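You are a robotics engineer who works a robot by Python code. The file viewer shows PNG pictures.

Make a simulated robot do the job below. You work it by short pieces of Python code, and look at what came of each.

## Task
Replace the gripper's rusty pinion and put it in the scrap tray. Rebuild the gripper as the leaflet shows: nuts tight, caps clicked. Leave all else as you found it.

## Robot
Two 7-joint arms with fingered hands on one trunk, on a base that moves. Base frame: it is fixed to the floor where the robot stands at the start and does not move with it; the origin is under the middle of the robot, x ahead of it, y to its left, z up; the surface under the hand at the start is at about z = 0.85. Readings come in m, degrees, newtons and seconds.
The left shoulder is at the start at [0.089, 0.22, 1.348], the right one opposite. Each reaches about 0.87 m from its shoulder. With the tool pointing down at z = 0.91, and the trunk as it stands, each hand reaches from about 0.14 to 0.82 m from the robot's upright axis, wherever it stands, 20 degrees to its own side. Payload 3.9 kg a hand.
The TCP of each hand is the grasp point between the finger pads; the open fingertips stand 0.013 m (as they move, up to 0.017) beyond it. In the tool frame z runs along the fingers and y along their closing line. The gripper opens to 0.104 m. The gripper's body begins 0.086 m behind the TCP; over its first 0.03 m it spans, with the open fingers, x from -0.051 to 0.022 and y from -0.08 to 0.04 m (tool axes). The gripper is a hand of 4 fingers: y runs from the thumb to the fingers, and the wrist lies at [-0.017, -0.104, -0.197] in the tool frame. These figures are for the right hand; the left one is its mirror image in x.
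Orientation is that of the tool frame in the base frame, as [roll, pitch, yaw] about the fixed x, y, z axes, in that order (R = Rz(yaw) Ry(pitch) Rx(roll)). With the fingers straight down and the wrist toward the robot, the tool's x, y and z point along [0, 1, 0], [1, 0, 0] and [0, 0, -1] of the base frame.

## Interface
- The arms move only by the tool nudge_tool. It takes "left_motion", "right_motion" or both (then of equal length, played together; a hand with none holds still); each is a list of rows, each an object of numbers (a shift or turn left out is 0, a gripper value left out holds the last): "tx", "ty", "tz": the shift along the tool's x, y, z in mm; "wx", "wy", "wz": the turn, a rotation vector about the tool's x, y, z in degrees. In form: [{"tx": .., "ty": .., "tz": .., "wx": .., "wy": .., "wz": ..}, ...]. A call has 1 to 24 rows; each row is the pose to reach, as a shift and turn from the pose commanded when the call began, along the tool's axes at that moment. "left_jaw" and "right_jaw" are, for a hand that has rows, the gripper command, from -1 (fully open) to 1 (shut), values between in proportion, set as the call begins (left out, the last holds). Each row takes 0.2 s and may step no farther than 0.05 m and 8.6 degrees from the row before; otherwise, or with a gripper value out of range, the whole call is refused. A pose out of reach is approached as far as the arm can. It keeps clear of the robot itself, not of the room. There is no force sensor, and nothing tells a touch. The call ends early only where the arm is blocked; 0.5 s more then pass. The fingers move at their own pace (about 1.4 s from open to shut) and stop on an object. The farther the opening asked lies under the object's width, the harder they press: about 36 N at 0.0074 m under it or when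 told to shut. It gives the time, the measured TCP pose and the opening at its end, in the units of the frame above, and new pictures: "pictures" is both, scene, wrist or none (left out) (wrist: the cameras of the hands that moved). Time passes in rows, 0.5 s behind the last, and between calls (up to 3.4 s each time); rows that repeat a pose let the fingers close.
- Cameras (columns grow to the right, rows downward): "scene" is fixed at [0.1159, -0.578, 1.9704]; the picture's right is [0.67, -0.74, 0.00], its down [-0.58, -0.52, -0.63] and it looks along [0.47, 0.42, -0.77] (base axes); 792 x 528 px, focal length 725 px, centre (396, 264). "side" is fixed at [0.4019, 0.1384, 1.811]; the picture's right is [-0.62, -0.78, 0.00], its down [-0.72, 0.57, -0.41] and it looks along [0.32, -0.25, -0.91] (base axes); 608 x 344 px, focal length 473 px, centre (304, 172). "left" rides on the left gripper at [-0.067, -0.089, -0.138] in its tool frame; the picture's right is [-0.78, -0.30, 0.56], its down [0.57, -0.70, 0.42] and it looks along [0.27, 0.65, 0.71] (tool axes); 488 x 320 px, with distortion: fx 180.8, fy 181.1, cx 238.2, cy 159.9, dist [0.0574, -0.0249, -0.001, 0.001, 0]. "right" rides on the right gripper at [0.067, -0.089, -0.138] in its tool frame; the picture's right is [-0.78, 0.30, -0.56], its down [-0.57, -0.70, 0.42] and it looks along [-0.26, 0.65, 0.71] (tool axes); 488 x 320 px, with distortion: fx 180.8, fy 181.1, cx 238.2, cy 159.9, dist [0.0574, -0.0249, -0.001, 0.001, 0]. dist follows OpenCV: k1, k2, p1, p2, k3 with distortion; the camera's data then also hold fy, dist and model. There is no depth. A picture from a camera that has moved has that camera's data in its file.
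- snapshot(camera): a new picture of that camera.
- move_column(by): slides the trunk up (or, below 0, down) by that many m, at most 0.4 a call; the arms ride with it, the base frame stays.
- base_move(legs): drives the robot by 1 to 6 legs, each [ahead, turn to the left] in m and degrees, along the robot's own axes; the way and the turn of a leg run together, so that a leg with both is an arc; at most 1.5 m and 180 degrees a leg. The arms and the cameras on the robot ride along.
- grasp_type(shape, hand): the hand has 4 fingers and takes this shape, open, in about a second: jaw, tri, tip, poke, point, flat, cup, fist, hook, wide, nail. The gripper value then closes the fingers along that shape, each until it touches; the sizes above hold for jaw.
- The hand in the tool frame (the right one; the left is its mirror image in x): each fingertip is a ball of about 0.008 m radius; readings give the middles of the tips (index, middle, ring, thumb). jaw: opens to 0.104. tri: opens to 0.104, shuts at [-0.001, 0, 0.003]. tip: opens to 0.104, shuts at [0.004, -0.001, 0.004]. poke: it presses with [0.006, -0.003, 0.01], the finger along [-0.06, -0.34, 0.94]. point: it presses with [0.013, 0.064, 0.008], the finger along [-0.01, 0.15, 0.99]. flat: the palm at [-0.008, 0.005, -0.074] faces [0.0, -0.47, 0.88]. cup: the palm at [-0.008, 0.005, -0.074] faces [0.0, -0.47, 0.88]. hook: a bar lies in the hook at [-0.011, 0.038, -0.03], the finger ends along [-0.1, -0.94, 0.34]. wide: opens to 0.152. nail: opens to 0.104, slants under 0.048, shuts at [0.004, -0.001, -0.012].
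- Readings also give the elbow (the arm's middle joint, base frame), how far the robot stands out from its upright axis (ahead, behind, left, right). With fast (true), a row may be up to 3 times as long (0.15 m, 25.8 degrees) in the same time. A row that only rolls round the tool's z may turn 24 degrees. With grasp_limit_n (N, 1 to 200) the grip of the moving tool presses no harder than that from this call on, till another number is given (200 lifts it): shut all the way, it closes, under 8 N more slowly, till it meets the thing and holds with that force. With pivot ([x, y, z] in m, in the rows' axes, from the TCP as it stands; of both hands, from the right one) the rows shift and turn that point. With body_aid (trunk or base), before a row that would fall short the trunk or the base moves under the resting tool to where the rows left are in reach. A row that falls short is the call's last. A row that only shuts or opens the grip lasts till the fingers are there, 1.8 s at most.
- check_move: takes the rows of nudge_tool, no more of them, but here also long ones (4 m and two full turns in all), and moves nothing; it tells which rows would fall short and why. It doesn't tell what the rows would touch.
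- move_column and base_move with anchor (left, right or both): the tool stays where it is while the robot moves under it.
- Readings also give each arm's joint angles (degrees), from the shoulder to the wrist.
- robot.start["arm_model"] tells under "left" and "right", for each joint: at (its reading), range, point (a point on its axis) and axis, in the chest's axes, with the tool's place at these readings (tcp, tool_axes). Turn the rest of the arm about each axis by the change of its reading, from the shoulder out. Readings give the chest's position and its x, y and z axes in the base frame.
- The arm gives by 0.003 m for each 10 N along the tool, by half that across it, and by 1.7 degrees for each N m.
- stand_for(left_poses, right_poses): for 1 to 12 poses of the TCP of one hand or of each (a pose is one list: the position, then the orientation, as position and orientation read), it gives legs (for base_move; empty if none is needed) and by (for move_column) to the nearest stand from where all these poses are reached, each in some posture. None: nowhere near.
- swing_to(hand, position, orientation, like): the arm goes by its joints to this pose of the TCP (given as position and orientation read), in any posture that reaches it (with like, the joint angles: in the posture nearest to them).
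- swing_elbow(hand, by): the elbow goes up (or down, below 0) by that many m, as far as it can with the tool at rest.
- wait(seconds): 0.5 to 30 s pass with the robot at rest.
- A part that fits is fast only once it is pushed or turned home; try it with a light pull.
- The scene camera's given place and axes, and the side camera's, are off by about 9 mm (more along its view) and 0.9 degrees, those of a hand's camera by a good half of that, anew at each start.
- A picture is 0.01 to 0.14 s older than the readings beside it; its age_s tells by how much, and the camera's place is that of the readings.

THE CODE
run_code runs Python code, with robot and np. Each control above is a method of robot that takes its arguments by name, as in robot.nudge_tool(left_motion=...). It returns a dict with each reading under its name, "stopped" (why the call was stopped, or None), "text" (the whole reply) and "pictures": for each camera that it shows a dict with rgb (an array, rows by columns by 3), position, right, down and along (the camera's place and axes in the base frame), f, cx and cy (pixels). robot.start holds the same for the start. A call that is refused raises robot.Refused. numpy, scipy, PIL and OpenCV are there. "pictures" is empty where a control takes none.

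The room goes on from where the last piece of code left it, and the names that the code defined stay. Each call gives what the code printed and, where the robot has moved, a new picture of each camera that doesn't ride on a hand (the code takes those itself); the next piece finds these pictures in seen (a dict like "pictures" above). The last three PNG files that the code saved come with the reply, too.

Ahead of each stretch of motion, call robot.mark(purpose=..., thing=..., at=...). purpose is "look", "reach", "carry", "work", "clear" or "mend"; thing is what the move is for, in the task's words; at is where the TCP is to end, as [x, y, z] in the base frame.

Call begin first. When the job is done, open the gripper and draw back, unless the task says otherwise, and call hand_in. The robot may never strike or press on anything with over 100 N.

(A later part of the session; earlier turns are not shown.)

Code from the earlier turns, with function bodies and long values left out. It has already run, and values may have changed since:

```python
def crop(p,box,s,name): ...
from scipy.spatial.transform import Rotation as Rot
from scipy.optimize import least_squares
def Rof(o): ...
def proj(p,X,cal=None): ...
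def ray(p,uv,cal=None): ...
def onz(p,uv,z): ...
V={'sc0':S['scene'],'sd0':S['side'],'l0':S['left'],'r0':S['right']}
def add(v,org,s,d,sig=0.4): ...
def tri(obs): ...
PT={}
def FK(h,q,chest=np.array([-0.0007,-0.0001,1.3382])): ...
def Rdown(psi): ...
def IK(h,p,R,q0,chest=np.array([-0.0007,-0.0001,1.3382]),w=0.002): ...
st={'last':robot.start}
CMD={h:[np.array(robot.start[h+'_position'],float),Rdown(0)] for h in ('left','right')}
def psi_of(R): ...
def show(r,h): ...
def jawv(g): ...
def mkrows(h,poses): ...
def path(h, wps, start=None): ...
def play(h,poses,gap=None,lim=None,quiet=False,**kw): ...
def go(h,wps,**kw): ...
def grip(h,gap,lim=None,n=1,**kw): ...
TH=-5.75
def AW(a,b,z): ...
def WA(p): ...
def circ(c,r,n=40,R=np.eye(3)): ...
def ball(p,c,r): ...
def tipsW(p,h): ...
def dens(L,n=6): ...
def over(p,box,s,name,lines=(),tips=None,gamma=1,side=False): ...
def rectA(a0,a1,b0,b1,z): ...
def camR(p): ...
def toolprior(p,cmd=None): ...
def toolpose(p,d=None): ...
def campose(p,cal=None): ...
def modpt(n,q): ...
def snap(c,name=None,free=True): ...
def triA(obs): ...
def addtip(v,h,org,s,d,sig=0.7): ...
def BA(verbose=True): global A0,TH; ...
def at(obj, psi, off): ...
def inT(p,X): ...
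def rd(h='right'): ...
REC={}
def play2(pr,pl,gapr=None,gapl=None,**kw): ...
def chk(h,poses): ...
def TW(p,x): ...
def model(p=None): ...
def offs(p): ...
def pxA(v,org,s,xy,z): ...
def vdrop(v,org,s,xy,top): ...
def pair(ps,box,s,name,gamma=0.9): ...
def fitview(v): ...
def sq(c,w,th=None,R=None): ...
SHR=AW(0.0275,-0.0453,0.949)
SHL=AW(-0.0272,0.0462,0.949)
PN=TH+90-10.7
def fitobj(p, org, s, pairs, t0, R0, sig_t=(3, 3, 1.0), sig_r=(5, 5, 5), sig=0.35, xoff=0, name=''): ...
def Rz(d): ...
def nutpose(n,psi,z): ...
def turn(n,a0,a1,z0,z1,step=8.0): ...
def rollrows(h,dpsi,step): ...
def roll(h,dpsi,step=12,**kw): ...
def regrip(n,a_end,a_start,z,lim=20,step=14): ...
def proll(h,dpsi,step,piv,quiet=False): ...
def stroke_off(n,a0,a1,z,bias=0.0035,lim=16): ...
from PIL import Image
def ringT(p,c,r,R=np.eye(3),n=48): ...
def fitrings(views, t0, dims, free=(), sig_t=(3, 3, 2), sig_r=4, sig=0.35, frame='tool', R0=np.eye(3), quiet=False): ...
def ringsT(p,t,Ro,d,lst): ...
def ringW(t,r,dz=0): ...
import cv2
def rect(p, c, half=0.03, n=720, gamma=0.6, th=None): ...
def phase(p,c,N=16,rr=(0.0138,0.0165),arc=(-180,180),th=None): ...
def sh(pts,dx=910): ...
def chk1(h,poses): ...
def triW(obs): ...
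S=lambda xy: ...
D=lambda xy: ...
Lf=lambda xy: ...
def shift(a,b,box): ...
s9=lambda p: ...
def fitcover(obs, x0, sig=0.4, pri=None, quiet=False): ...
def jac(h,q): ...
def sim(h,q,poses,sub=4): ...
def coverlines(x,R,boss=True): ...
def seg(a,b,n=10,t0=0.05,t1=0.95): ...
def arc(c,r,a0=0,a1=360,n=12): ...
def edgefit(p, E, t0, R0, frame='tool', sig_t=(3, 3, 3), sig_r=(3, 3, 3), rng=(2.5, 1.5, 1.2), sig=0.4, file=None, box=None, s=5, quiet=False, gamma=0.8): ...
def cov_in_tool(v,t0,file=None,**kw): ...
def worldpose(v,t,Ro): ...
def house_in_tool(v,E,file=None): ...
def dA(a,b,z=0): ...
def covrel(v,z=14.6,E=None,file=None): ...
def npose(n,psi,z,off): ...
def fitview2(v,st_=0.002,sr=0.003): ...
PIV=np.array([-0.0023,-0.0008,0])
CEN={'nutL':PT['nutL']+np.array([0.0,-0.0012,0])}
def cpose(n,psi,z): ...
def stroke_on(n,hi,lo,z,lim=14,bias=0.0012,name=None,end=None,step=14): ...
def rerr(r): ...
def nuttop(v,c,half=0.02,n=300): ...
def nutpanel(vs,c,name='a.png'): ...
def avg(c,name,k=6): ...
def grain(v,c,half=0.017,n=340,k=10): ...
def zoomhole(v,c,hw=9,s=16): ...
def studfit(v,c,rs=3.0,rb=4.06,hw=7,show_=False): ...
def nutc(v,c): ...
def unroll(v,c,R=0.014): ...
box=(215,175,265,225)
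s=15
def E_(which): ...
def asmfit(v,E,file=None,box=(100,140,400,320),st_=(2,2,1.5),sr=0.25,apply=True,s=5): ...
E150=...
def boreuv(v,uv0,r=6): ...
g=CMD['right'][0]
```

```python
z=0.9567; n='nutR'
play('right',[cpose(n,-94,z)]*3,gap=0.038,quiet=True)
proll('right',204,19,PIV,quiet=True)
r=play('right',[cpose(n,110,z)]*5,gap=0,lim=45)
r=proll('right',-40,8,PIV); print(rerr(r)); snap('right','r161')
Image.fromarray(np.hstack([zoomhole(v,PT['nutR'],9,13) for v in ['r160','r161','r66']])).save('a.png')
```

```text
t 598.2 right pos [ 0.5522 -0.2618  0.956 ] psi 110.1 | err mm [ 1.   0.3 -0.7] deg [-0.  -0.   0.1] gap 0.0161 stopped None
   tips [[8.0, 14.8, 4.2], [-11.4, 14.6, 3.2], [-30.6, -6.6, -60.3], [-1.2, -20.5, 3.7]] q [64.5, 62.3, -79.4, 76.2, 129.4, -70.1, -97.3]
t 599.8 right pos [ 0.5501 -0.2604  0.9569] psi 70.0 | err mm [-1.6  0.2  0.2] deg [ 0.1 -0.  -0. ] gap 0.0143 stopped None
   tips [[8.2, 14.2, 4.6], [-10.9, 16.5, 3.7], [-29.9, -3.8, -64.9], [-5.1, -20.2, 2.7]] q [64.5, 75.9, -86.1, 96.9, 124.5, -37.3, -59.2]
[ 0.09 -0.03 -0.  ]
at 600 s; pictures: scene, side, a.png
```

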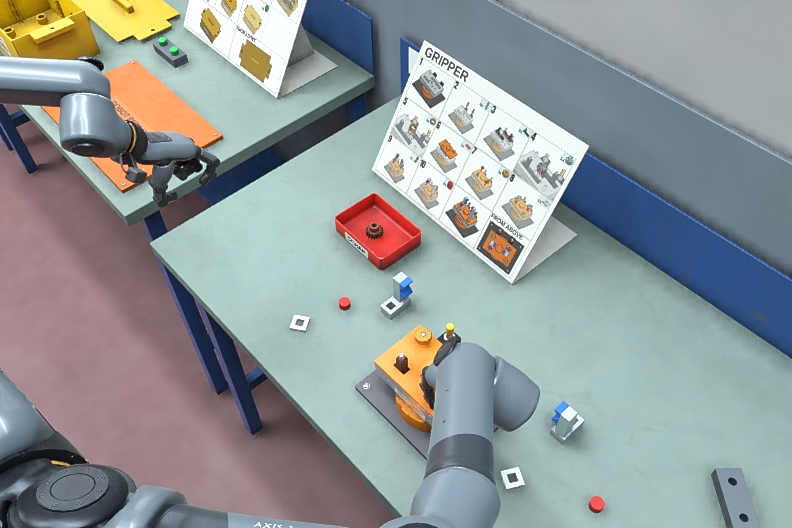

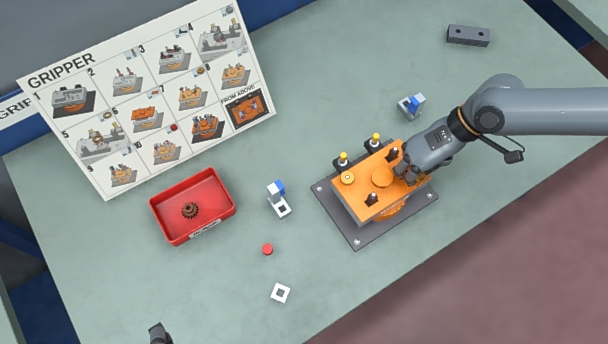

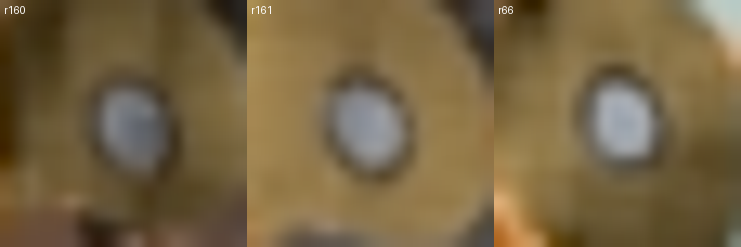

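```python
r=proll('right',-25,7,PIV); print(rerr(r)); snap('right','r162')
Image.fromarray(np.hstack([zoomhole(v,PT['nutR'],9,13) for v in ['r161','r162','r66']])).save('a.png')
for v in ['r159','r160','r161','r162','r66','r67','r144','r145','r146']:
    x,r_=studfit(v,PT['nutR'] if v not in('r144','r145','r146') else PT['nutL'],3.15,4.1); print(v,round(psi_of(V[v]['right_'][1])),'dz %.2f'%x[2],np.round(x[3:],2),round(r_,1))
print(SHR,SHL,REC['shimR_tab'][0],psi_of(REC['shimR_tab'][1]),REC['shimR_on'][0],psi_of(REC['shimR_on'][1]),REC['shimL_on'][0],psi_of(REC['shimL_on'][1]),REC['shimL_tab'][0])
for v in ['r%d'%i for i in range(28,43)]:
    if v in V: q=V[v]; print(v,np.round(q['right_'][0],4),round(psi_of(q['right_'][1]),1),np.round(q['right_'][2][[0,3]]*1000,1).tolist())
```

```text
t 601.0 right pos [ 0.5504 -0.2577  0.9574] psi 45.7 | err mm [-2.1  2.2  0.7] deg [0.4 0.1 0.7] gap 0.0136 stopped None
   tips [[8.2, 12.6, 3.5], [-11.1, 17.0, 4.3], [-29.9, -3.8, -64.9], [-1.5, -20.3, 3.3]] q [79.1, 79.6, -111.5, 109.8, 90.6, -12.7, -4.1]
[0.42 0.14 0.7 ]
r159 158 dz -0.40 [0.57 0.79 3.34 4.07] 8.3
r160 -94 dz -0.34 [0.41 0.58 3.16 4.08] 7.4
r161 70 dz 0.04 [ 0.48 -0.1   3.18  4.19] 6.8
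r162 46 dz -0.08 [0.46 0.17 3.14 4.12] 6.1
r66 -92 dz -0.19 [0.4  0.18 3.12 4.14] 7.6
r67 158 dz -0.61 [ 0.47 -0.05  3.3   4.24] 12.1
r144 0 dz -0.54 [0.5  0.41 3.19 4.08] 4.9
r145 -24 dz -0.29 [0.51 0.26 3.22 4.11] 5.6
r146 -39 dz -0.74 [0.54 0.58 3.15 4.09] 3.7
[ 0.6162 -0.254   0.949 ] [ 0.5712 -0.1573  0.949 ] [ 0.578  -0.392   0.8505] 44.99999999999999 [ 0.6213 -0.2557  0.9408] 73.35998565615519 [ 0.5769 -0.1576  0.9413] 73.35998565615519 [0.56   0.075  0.8505]
r28 [ 0.6179 -0.2534  0.9711] -5.9 [[9.3, 29.1, 3.3], [-0.2, -29.6, 2.9]]
r29 [ 0.6164 -0.2518  0.9552] -5.9 [[9.1, 27.8, 4.3], [-0.2, -29.6, 2.9]]
r30 [ 0.6167 -0.2518  0.955 ] -5.9 [[9.3, 19.8, 4.1], [-0.4, -25.7, 2.1]]
r31 [ 0.6182 -0.2536  0.9749] -5.9 [[9.8, 28.4, -11.7], [1.3, -28.4, -13.4]]
r32 [ 0.6215 -0.2551  0.9491] 73.3 [[9.5, 27.8, -11.9], [2.0, -29.2, -13.2]]
r33 [ 0.6213 -0.2555  0.9405] 73.2 [[9.5, 27.8, -11.9], [2.0, -29.2, -13.2]]
r34 [ 0.6215 -0.2547  0.9418] 73.2 [[8.7, 18.6, -12.7], [0.0, -21.0, -12.8]]
r35 [ 0.6221 -0.2557  0.9832] 73.2 [[9.2, 17.9, -11.1], [-0.5, -21.8, -12.0]]
r36 [ 0.578  -0.392   0.8511] 45.2 [[9.2, 17.9, -11.1], [0.7, -22.0, -13.7]]
r37 [ 0.5788 -0.3913  0.8498] 45.2 [[10.3, 27.7, -11.7], [0.5, -29.4, -13.0]]
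r38 [ 0.5757 -0.1593  0.9505] 73.4 [[10.3, 27.7, -11.7], [0.5, -29.4, -13.0]]
r39 [ 0.5757 -0.1577  0.9412] 73.4 [[9.7, 18.5, -12.4], [0.9, -22.9, -14.5]]
r40 [ 0.5771 -0.1576  0.9829] 73.4 [[8.9, 17.4, -11.7], [1.0, -22.5, -12.7]]
r41 [0.5597 0.0759 0.8518] 20.2 [[9.3, 18.3, -10.8], [0.4, -21.8, -13.0]]
r42 [0.5601 0.0742 0.8495] 20.2 [[10.1, 26.9, -11.9], [1.4, -28.9, -13.2]]
at 601 s; pictures: scene, side, a.png
```

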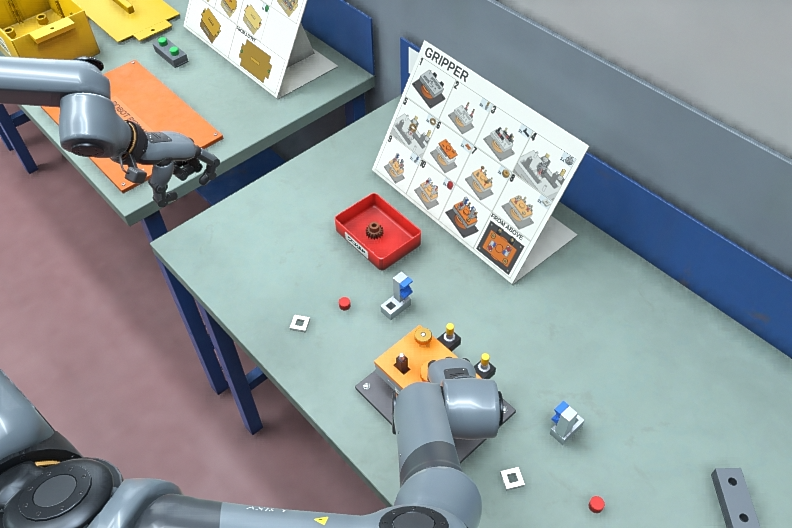

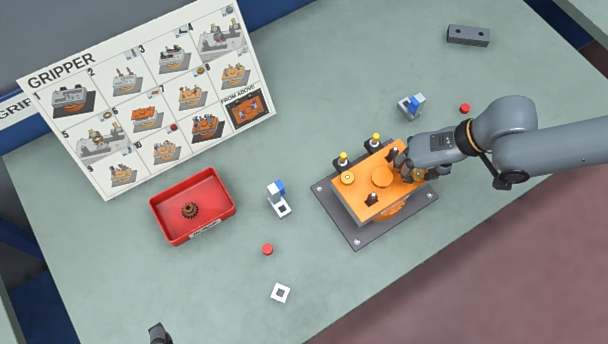

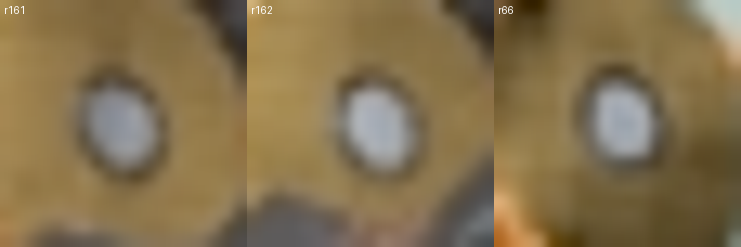

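```python
sc=snap('scene','sc163'); sd=snap('side','sd163')
def shimfind(p,c0,z=0.8565,half=0.035,n=350,file=None):
    im=rect(p,[c0[0],c0[1],z],half,n,gamma=1,th=0).astype(float); g=im.min(2)
    m=(g>(np.median(g)+g.max())/2+5).astype(np.uint8)
    cs,_=cv2.findContours(m,cv2.RETR_EXTERNAL,cv2.CHAIN_APPROX_NONE); c=max(cs,key=cv2.contourArea); (u,v),(w,h),a=cv2.minAreaRect(c)
    k=2*half/(n-1); C=np.array([c0[0]+half-v*k,c0[1]+half-u*k,z]); 
    print(p['cam'],np.round(C,4),'size',round(w*k*1000,1),round(h*k*1000,1),'yaw',round((-a+45)%90-45,1)); return im.astype(np.uint8)
ims=[shimfind(q,[0.582,-0.397]) for q in (sc,sd,V['r37'])]+[shimfind(q,[0.56,0.08]) for q in (sc,sd,V['r42'])]
Image.fromarray(np.vstack([np.hstack(ims[:3]),np.hstack(ims[3:])])).save('a.png')
p0=CMD['right'][0]
for ps in (45,55,65):
    P=path('right',[([p0[0],p0[1],0.995],ps,0.014),([0.575,-0.37,0.995],ps,0.03),([0.578,-0.392,0.95],ps,0.03),([0.578,-0.392,0.875],ps,0.025)])
    Q=sim('right',st['last']['right_joint angles'],P); print(ps,len(P),np.round(Q[[2,6,-1]]).tolist(),np.abs(np.diff(Q,axis=0)).max(0).round(0))
```

```text
scene [ 0.5719 -0.3894  0.8565] size 30.8 30.9 yaw -34.9
side [ 0.5606 -0.4087  0.8565] size 27.9 10.0 yaw -19.5
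right [ 0.5723 -0.3885  0.8565] size 30.4 30.8 yaw -34.8
scene [0.5553 0.0803 0.8565] size 31.2 30.9 yaw 29.6
side [0.5553 0.0801 0.8565] size 30.7 30.7 yaw 29.5
right [0.5557 0.0791 0.8565] size 29.7 30.0 yaw 30.1
45 12 [[83.0, 84.0, -110.0, 114.0, 92.0, -17.0, -4.0], [72.0, 86.0, -95.0, 95.0, 127.0, -31.0, -45.0], [56.0, 72.0, -87.0, 75.0, 137.0, -29.0, -64.0]] [ 4.  3.  4.  5. 12.  4. 13.]
55 12 [[78.0, 83.0, -100.0, 109.0, 113.0, -26.0, -32.0], [68.0, 84.0, -88.0, 89.0, 134.0, -40.0, -60.0], [55.0, 69.0, -84.0, 68.0, 140.0, -39.0, -77.0]] [ 3.  4.  4.  6.  8.  5. 10.]
65 12 [[73.0, 81.0, -92.0, 103.0, 124.0, -35.0, -50.0], [66.0, 81.0, -85.0, 83.0, 137.0, -49.0, -71.0], [54.0, 65.0, -81.0, 60.0, 141.0, -49.0, -87.0]] [ 3.  4.  7.  6. 10.  8. 15.]
at 601 s; pictures: a.png
```

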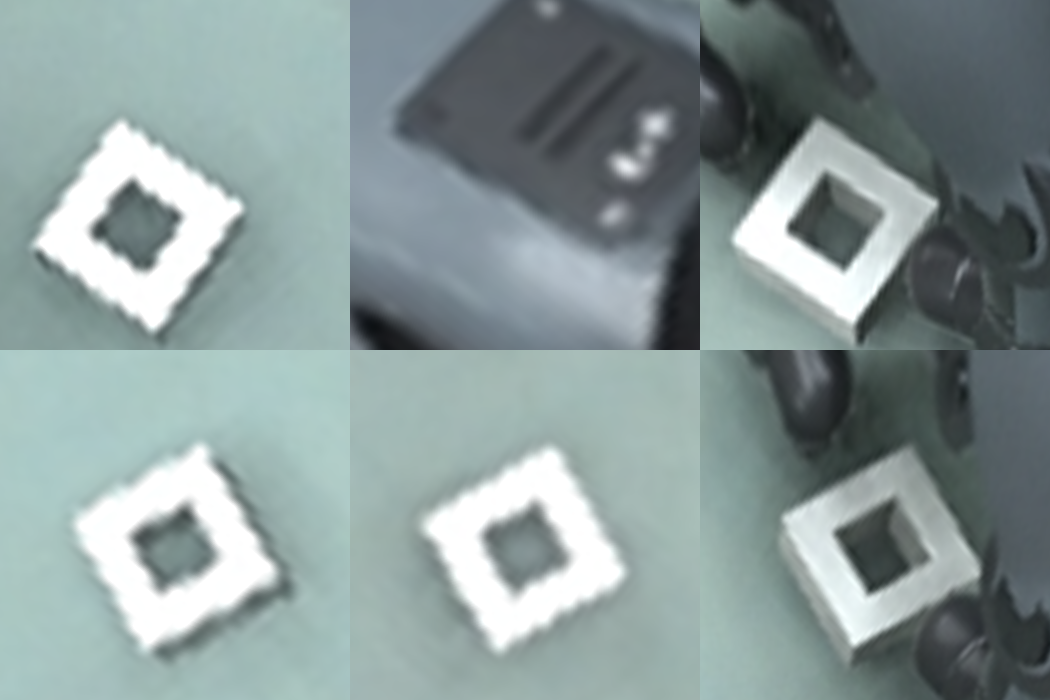

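```python
p0=CMD['right'][0]
P=path('right',[([p0[0],p0[1],0.995],47,0.013),([0.575,-0.37,0.995],47,0.028),([0.578,-0.392,0.965],45,0.02)])
robot.mark(purpose='clear',thing='right nut',at=[float(p0[0]),float(p0[1]),0.995])
play('right',[(CMD['right'][0],CMD['right'][1])]*2+P[:3],gap=0.040,lim=5,quiet=True)
robot.mark(purpose='reach',thing='right shim',at=[0.578,-0.392,0.8505])
play('right',P[3:],quiet=True)
st['last']=robot.grasp_type(shape='nail',hand='right')
go('right',[([0.578,-0.392,0.885],45,0.016),([0.578,-0.392,0.866],45,0.01)],gap=0.040)
p=snap('right','r163'); im=shimfind(p,[0.575,-0.39]); Image.fromarray(im).save('a.png'); pair([p,V['r37']],(190,140,300,240),7,'b.png')
```

```text
t 608.7 right pos [ 0.5786 -0.3917  0.866 ] psi 44.9 | err mm [0.6 0.3 0. ] deg [-0.  -0.1 -0.1] gap 0.0409 stopped None
   tips [[10.0, 27.6, -12.0], [-10.6, -3.0, -45.6], [-30.0, -6.9, -53.6], [1.4, -29.2, -12.9]] q [53.9, 70.4, -85.4, 72.9, 136.3, -29.3, -64.7]
right [ 0.5708 -0.389   0.8565] size 30.2 30.0 yaw -35.5
at 609 s; pictures: scene, side, a.png, b.png
```

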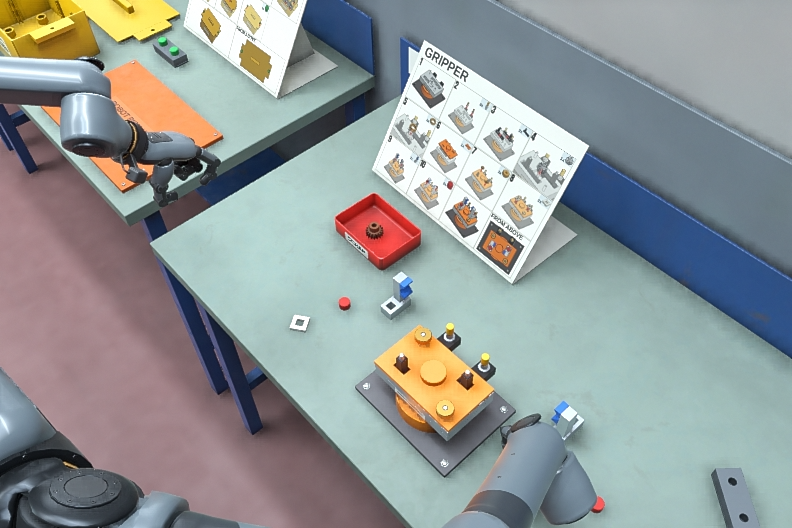

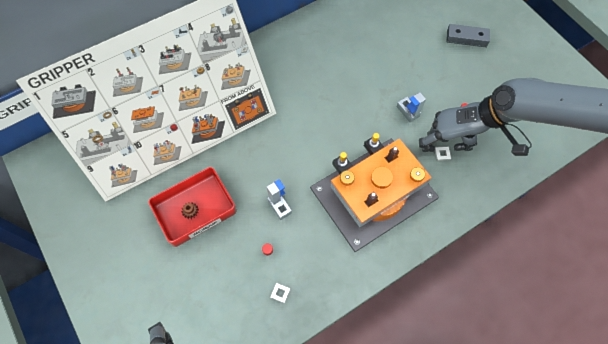

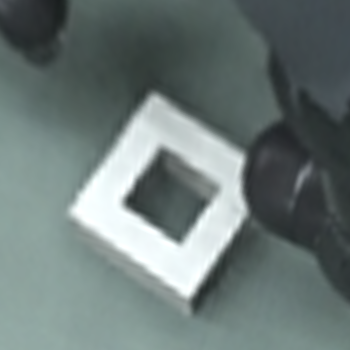

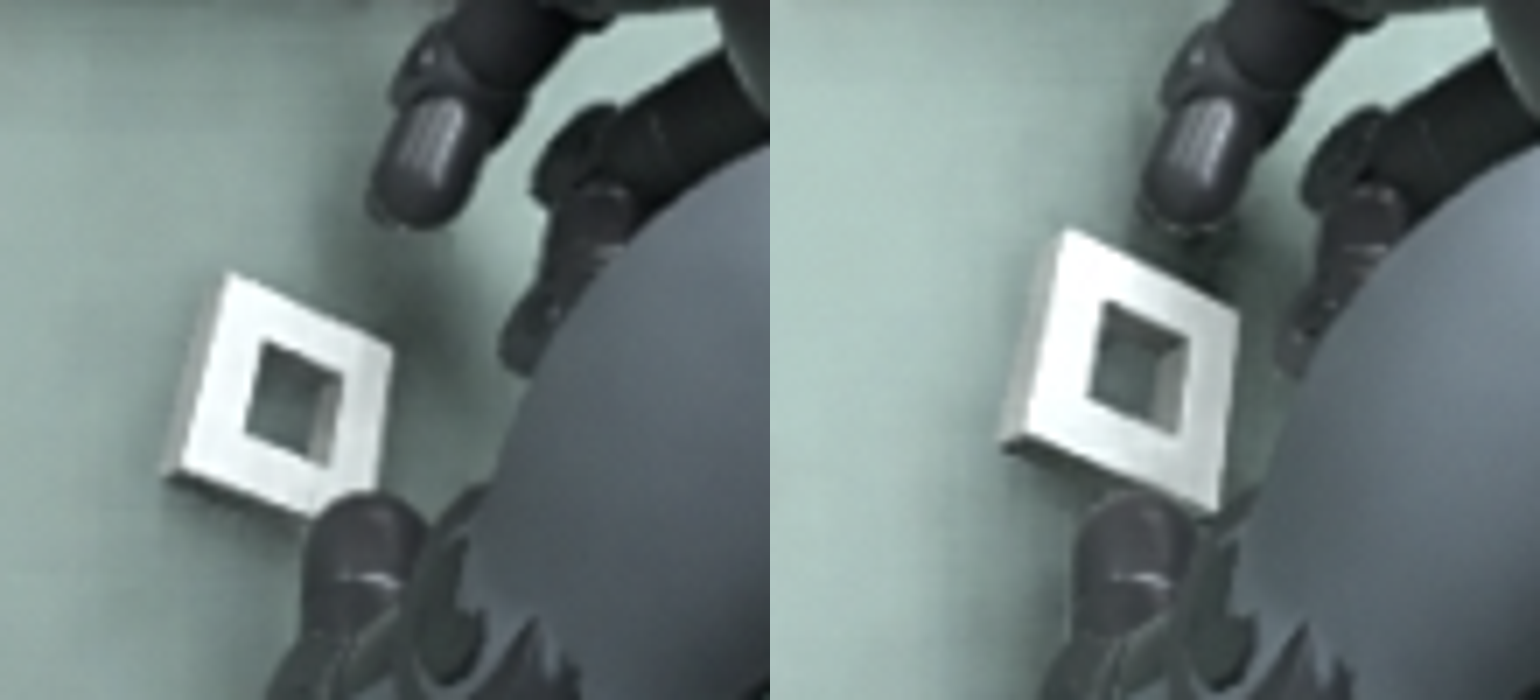

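```python
g=np.array([0.5768,-0.392,0.8503])
robot.mark(purpose='reach',thing='right shim',at=g.tolist())
go('right',[([g[0],g[1],0.854],45,0.006),(g,45,0.003)],quiet=True)
snap('right','r164')
grip('right',0,lim=5,n=5)
p=snap('right','r165'); pair([V['r164'],p,V['r36']],(205,150,285,230),6.5,'b.png')
```

```text
t 612.3 right pos [ 0.5779 -0.3916  0.8516] psi 44.9 | err mm [1.1 0.4 1.3] deg [-0.  -0.1 -0.1] gap 0.023 stopped None
   tips [[9.9, 18.1, -10.6], [-10.8, -3.3, -53.6], [-30.2, -6.8, -61.1], [-0.3, -22.0, -12.8]] q [51.8, 68.3, -83.8, 70.2, 136.4, -29.5, -66.4]
at 612 s; pictures: scene, side, b.png
```

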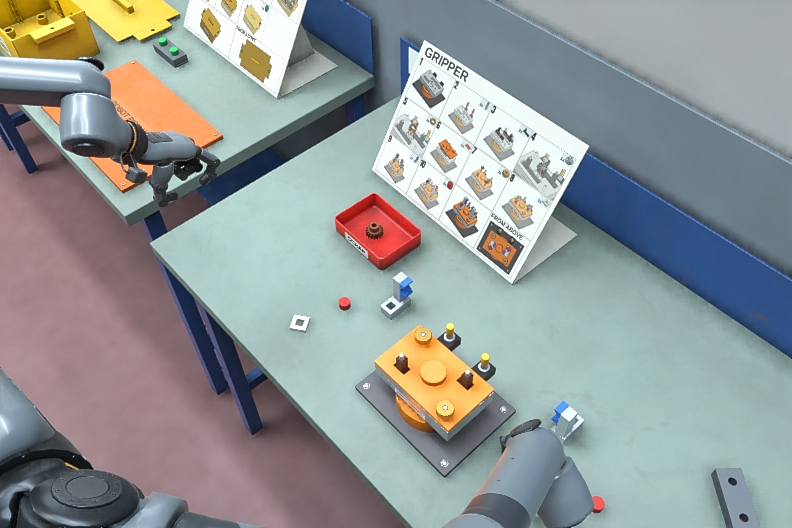

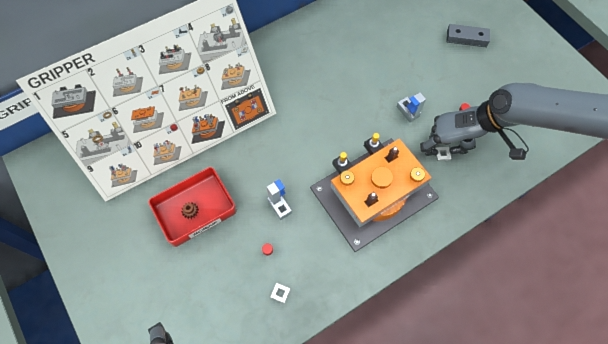

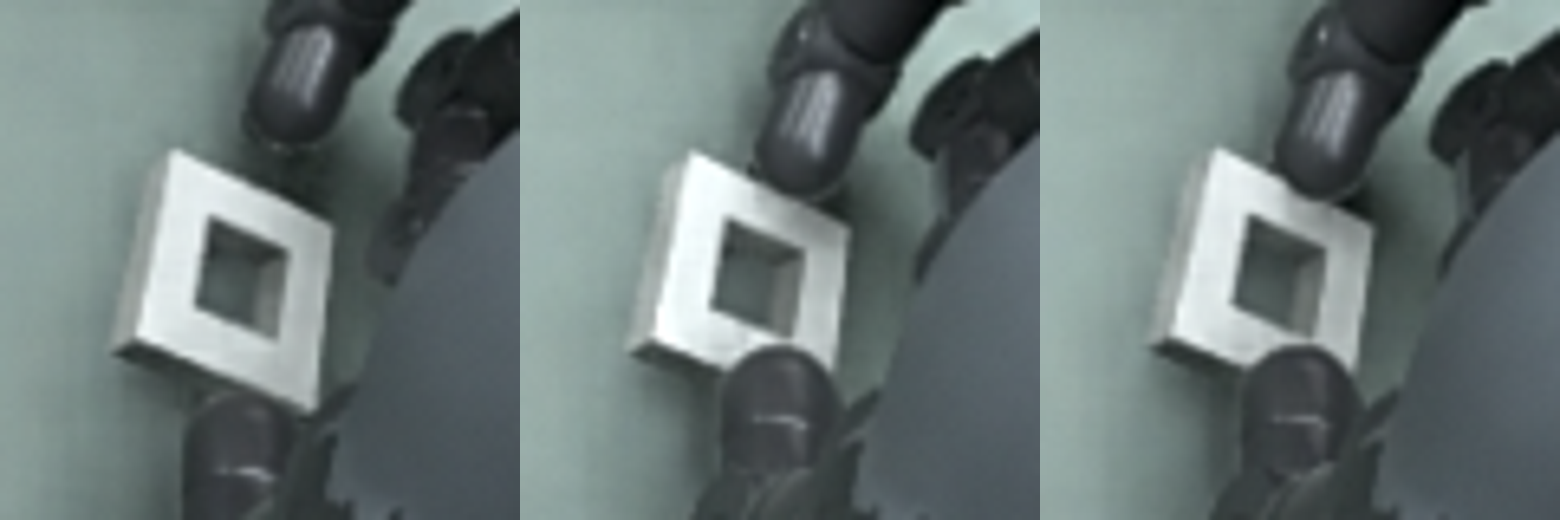

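```python
g=CMD['right'][0]; on=REC['shimR_on'][0]
P=path('right',[([g[0],g[1],0.874],45,0.008),([g[0]+0.004,g[1]+0.01,0.97],55,0.02),([0.595,-0.345,1.0],62,0.02),([on[0]-0.003,on[1]-0.012,1.0],PN,0.02),([on[0],on[1],0.997],PN,0.007),([on[0],on[1],0.990],PN,0.005)])
Q=sim('right',st['last']['right_joint angles'],P); print(len(P),np.round(Q[-1]),np.abs(np.diff(Q,axis=0)).max(0).round(0)); t=chk1('right',P); print(t)
if t.startswith('every'):
    robot.mark(purpose='carry',thing='right shim',at=[float(on[0]),float(on[1]),0.942])
    play('right',P); p=snap('right','r166')
    crop(p,(100,60,400,320),4,'a.png')
    pair([V['r165'],p,V['r35']],(205,150,285,230),6.5,'b.png')
```

```text
20 [ 70.  65. -83.  78. 129. -50. -65.] [2. 2. 1. 2. 1. 3. 1.]
every row is in reach
t 616.7 right pos [ 0.6219 -0.2561  0.9898] psi 73.4 | err mm [ 0.6 -0.4 -0.2] deg [ 0.1 -0.2  0. ] gap 0.0228 stopped None
   tips [[9.9, 18.1, -10.6], [-11.1, -2.5, -56.8], [-29.9, -4.8, -62.1], [0.3, -21.3, -11.8]] q [69.5, 65.2, -82.9, 78.0, 129.5, -49.4, -65.6]
at 617 s; pictures: scene, side, a.png, b.png
```

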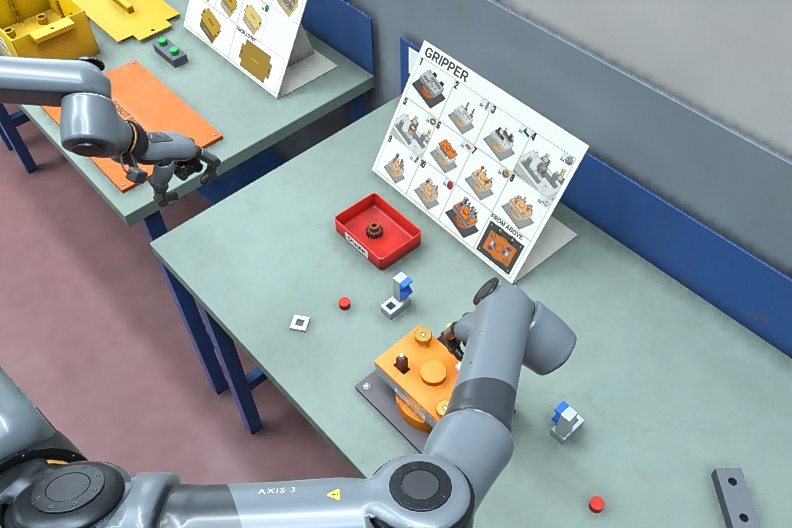

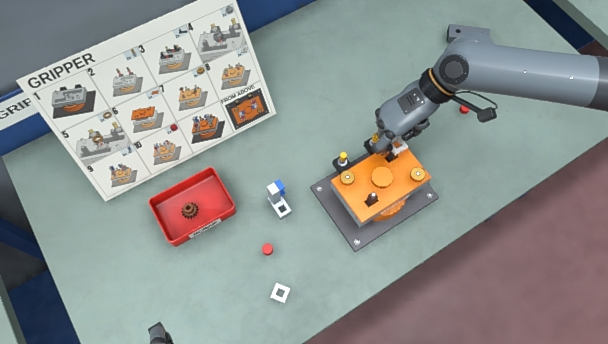

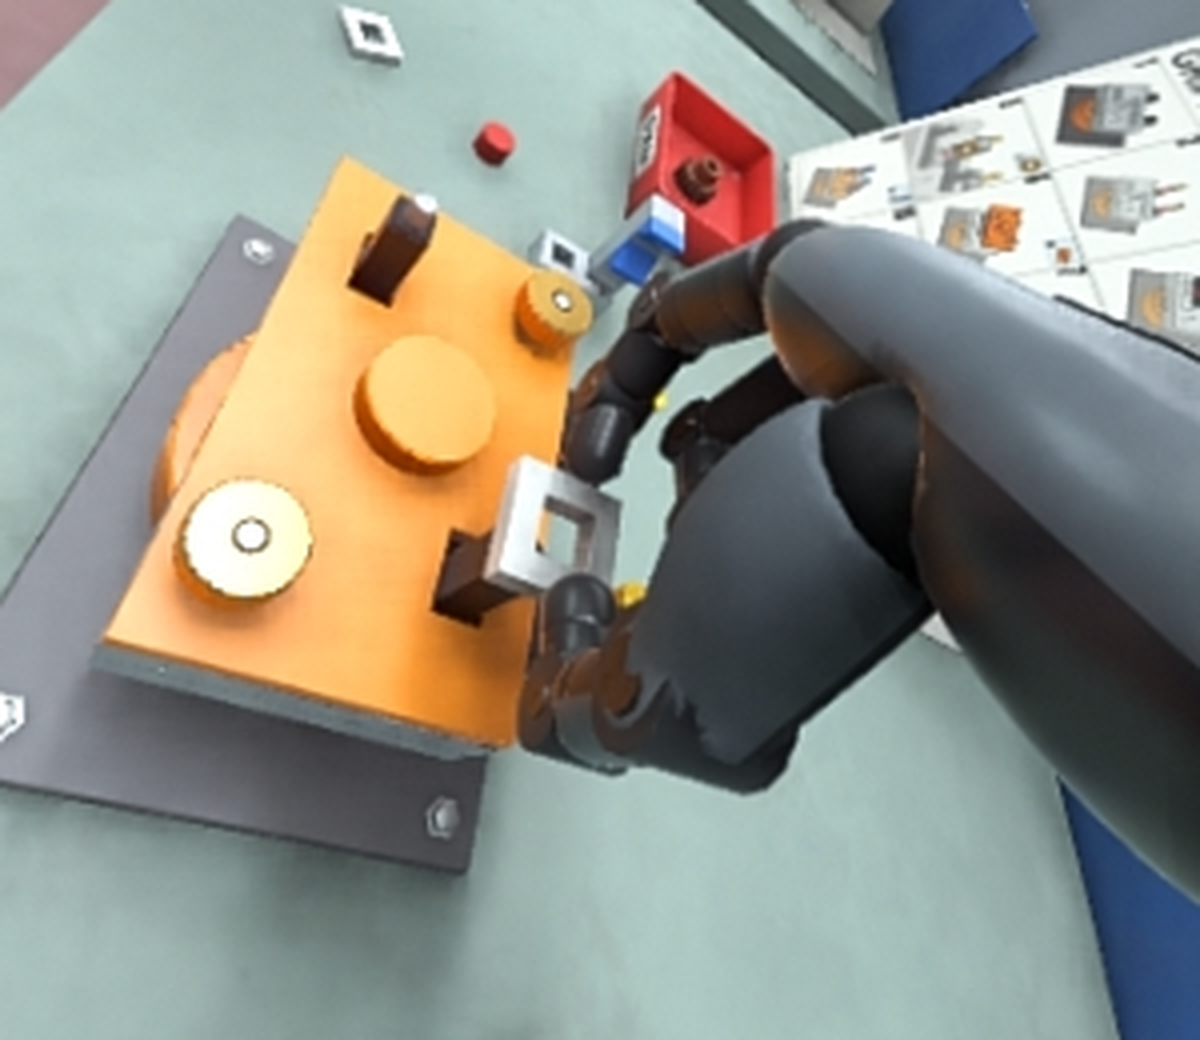

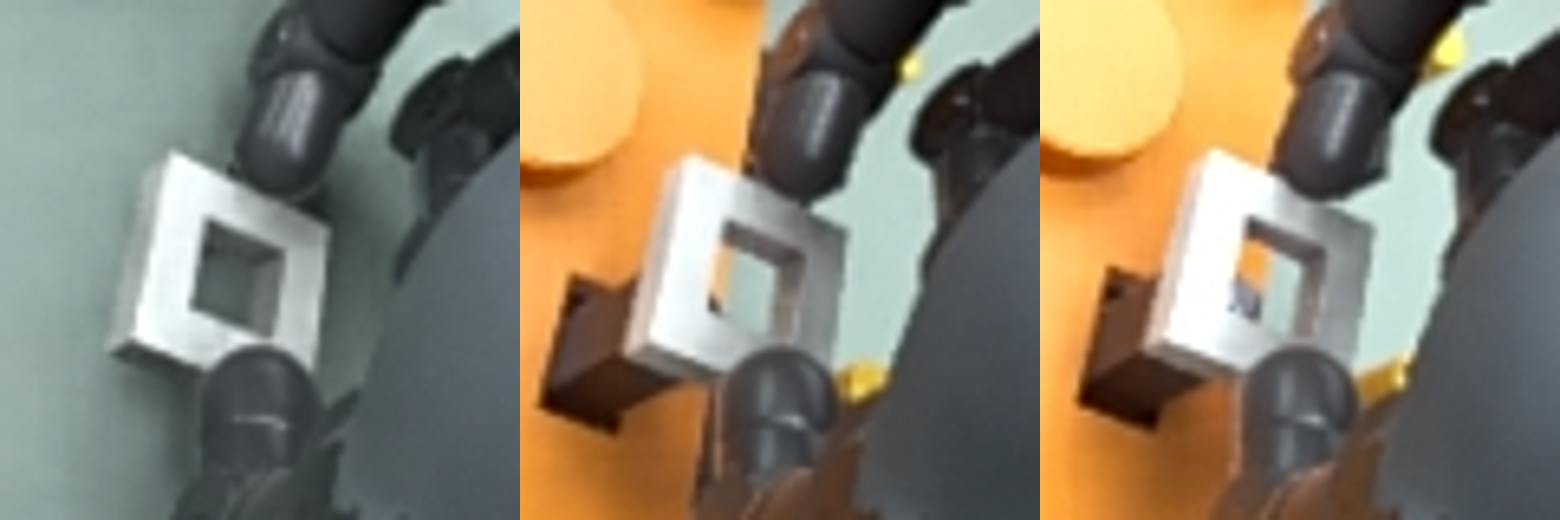

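```python
def cubeL(c,w,z0,z1):
    out=[]
    for z in (z0,z1): out.append([AW((c[0]+sa*w/2)/1000,(c[1]+sb*w/2)/1000,z) for sa,sb in[(-1,-1),(1,-1),(1,1),(-1,1),(-1,-1)]])
    for i in range(4): out.append([out[0][i],out[1][i]])
    return out
def postL(c): return cubeL(c,13.4,0.9412,0.9705)+[circ(AW(c[0]/1000,c[1]/1000,0.978),0.0035)]
def panel(vs,X,hw,s,lines,file,gamma=0.75):
    ims=[]
    for v in vs:
        uv=proj(V[v],np.array([X]))[0].round().astype(int); bx=(uv[0]-hw,uv[1]-hw,uv[0]+hw,uv[1]+hw)
        over(V[v],bx,s,'t_.png',lines,gamma=gamma,side=True); a=np.array(Image.open('t_.png')); w=a.shape[1]//2; ims.append(np.vstack([a[:,:w],a[:,w:]])); print(v,[int(x) for x in bx[:2]],end='; ')
    Image.fromarray(np.hstack(ims)).save(file); import os; os.remove('t_.png')
panel(['r150','r159','r160','r161'],AW(0.0272,-0.0465,0.962),25,8,postL((27.2,-46.5)),'a.png')
crop(V['r161'],(60,40,400,320),3,'b.png')
```

```text
r150 [218, 249]; r159 [235, 247]; r160 [163, 144]; r161 [269, 176];
at 617 s; pictures: a.png, b.png
```

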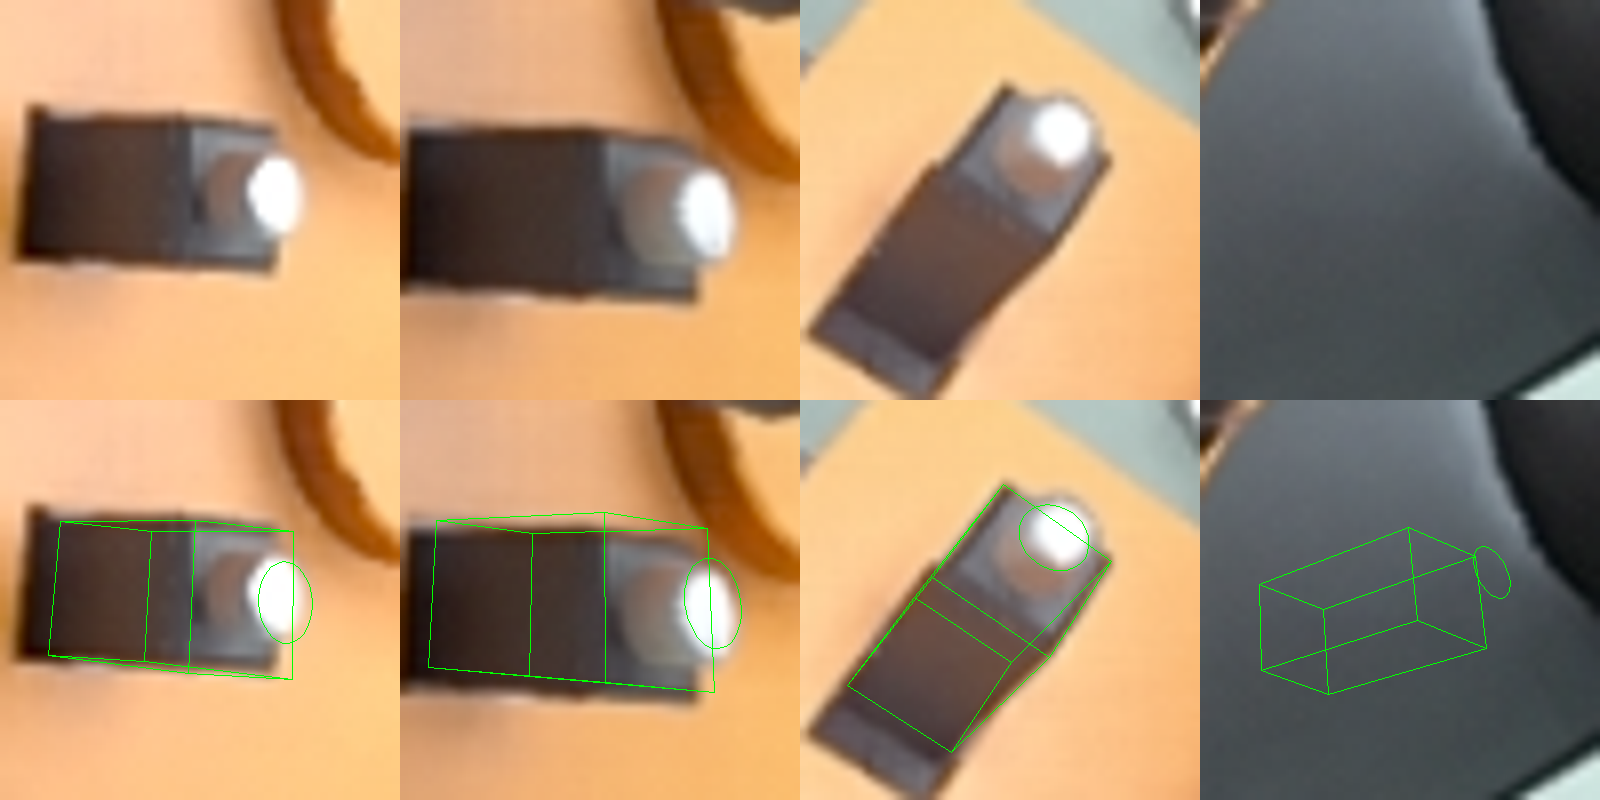

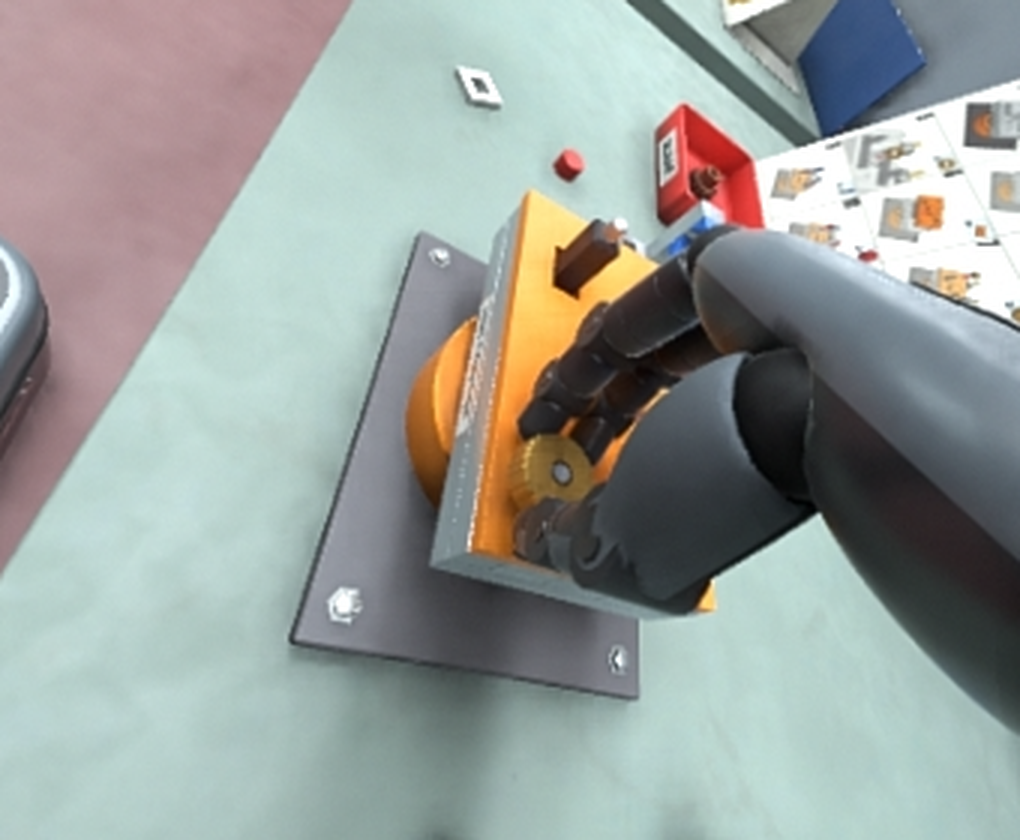

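```python
crop(V['r160'],(60,60,360,320),4,'a.png')
E166=E_([('cR',0.03,0.95,12),('cN',0.03,0.45,8),('cN',0.62,0.97,6),('cL',0.03,0.6,8),('cF',0.45,0.72,5)])+arc([0,0,9.8],21,-60,160,8)
asmfit('r166',E166,'b.png',box=(100,80,300,280),s=5)
```

```text
t [41.59 39.73 48.05] drot [ 0.09  0.01 -0.53] sd [0.13 0.2  0.49 0.23 0.22 0.13] n 43 / 47 rms px 0.35
r166 d [ 0.1 -0.5 -0.6] [ 0.08 -0.03 -0.53]
at 617 s; pictures: a.png, b.png
```

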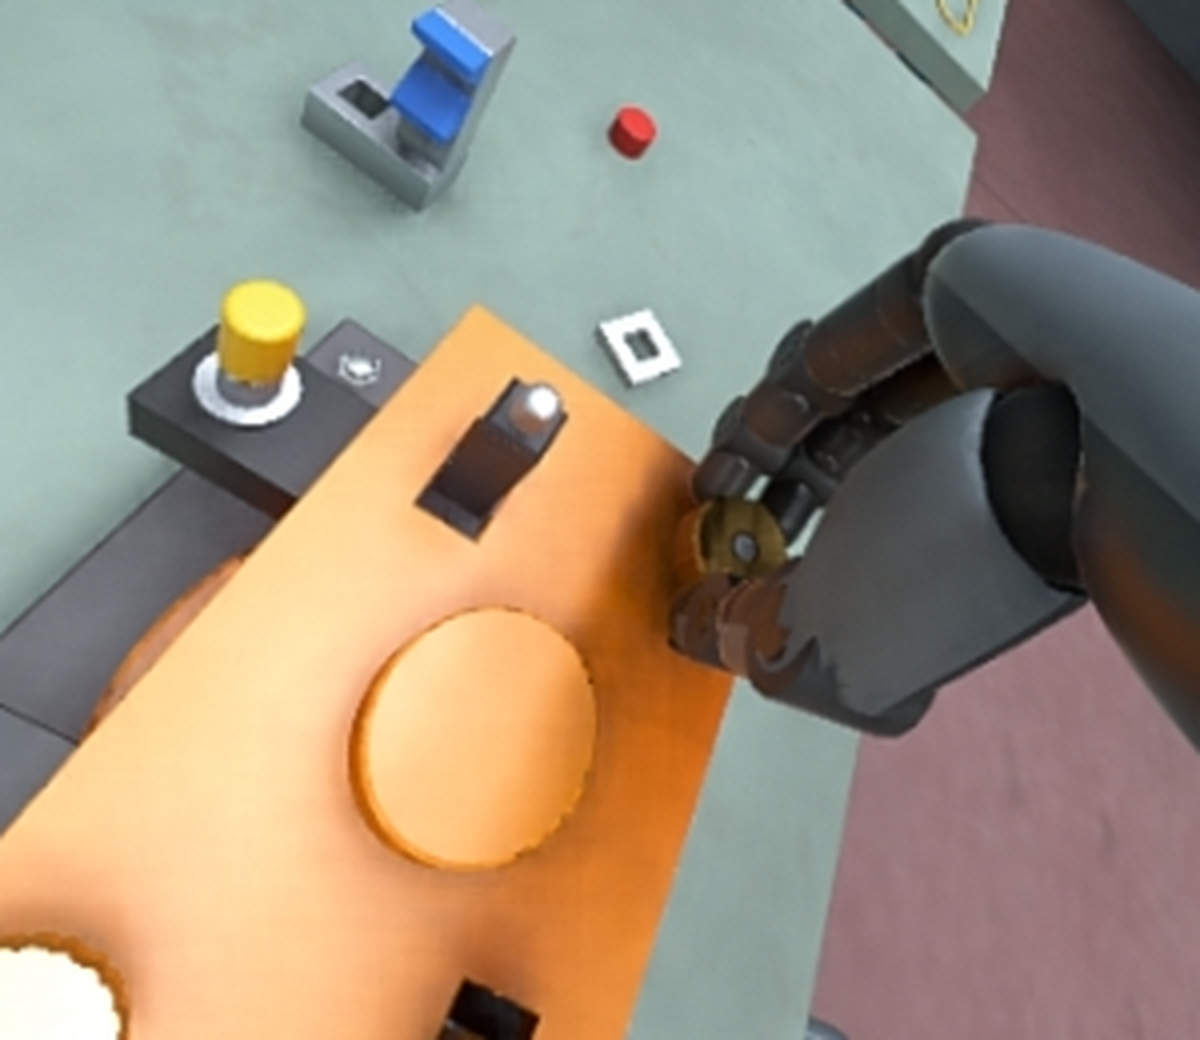

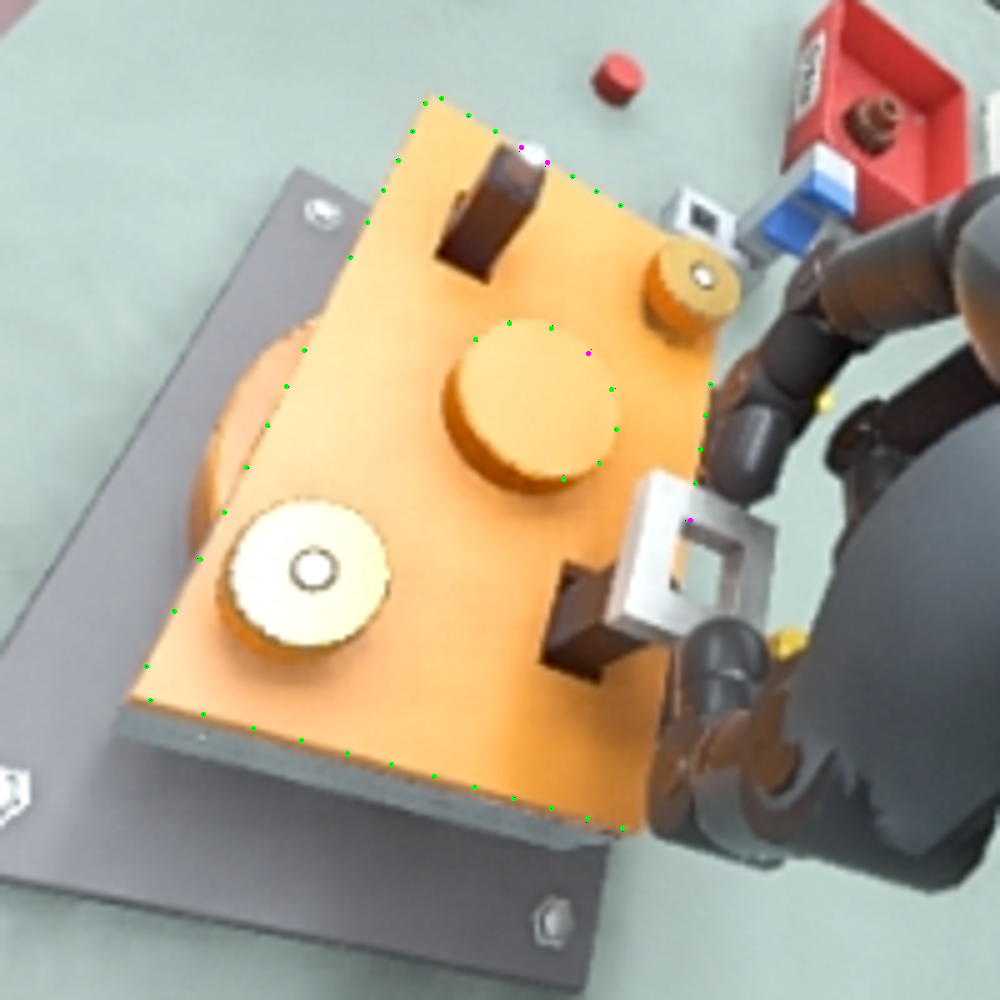

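```python
RA=Rot.from_euler('z',TH+0.6,degrees=True).as_matrix()
E160=E_([('cR',0.4,0.97,8),('cF',0.02,0.68,14),('cN',0.35,0.62,8)])+arc([0,0,9.8],21,-20,110,8)
asmfit('r150',E150); asmfit('r151',E150); asmfit('r160',E160); asmfit('r158',E160); asmfit('r153',E160); asmfit('r166',E166); asmfit('r159',E150[:26]+E150[32:38])
def blob(v,X,r=5):
    p=V[v]; u,v_=proj(p,np.array([X]))[0]; g=p['rgb'].astype(float)[...,2]
    for _ in range(3):
        yy,xx=np.mgrid[int(v_)-r-1:int(v_)+r+2,int(u)-r-1:int(u)+r+2]; w=g[yy,xx]; m=np.hypot(xx+.5-u,yy+.5-v_)<r
        hi=np.percentile(w[m],95); a=((w-0.62*hi)/(0.25*hi)).clip(0,1)*m; u=((xx+.5)*a).sum()/a.sum(); v_=((yy+.5)*a).sum()/a.sum()
    return np.array([u,v_])
def triP(vs,X0,r=5):
    uv={v:blob(v,X0,r) for v in vs}
    so=least_squares(lambda x:np.concatenate([proj(V[v],np.array([x/1000]))[0]-uv[v] for v in vs]),np.array(X0)*1000); X=so.x/1000
    print(np.round(X,4),'A',np.round(np.array(WA(X))*1000,1),'res',np.round(so.fun,1)); return X
PINR=triP(['r150','r151','r160','r158','r153','r159'],AW(0.0272,-0.0465,0.978),6)
PINL=triP(['r150','r151','r166'],AW(-0.0276,0.046,0.978),3)
```

```text
t [-69.61 -16.63  39.96] drot [-0.64  0.16  0.06] sd [0.27 0.1  0.41 0.31 0.14 0.11] n 44 / 48 rms px 0.25
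r150 d [-0.5 -1.  -1.1] [-0.09 -0.66  0.06]
t [-69.94 -15.64  27.43] drot [-0.45  0.17  0.  ] sd [0.28 0.1  0.39 0.31 0.14 0.11] n 43 / 48 rms px 0.28
r151 d [-0.4 -0.5 -1. ] [-0.01 -0.48  0.01]
t [ 33.89 -59.71  15.34] drot [-0.07  0.17  0.05] sd [0.09 0.15 0.28 0.18 0.24 0.13] n 37 / 38 rms px 0.25
r160 d [ 0.7 -0.3 -0.8] [0.08 0.16 0.05]
t [ 33.93 -59.15  15.28] drot [-0.01  0.42  0.08] sd [0.08 0.17 0.29 0.18 0.31 0.13] n 37 / 38 rms px 0.24
r158 d [ 0.8 -1.2 -0.7] [0.02 0.42 0.08]
t [ 35.43 -58.31  19.86] drot [-0.1   0.12  0.05] sd [0.08 0.15 0.27 0.18 0.23 0.12] n 37 / 38 rms px 0.25
r153 d [ 0.4 -0.9 -0.6] [0.1  0.11 0.05]
t [41.6  39.74 48.03] drot [ 0.14 -0.01  0.04] sd [0.12 0.2  0.5  0.25 0.22 0.11] n 43 / 47 rms px 0.32
r166 d [ 0.6 -0.3 -0.7] [ 0.14 -0.03  0.04]
t [-70.04 -16.54  15.99] drot [ 0.11 -0.09  0.02] sd [0.51 0.11 0.72 0.26 0.24 0.11] n 31 / 32 rms px 0.26
r159 d [-0.7  0.1 -0.1] [-0.05  0.13  0.02]
[ 0.6158 -0.2558  0.9776] A [ 27.5 -47.1 977.6] res [-0.1  0.6  0.   0.5  0.1  0.4  0.7  0.2  0.1  0.1 -0.1  0. ]
[ 0.5708 -0.1581  0.9778] A [-27.5  45.4 977.8] res [ 0.  -0.   0.3  0.1 -0.2  0.2]
at 617 s; pictures: none, as the robot has not moved
```

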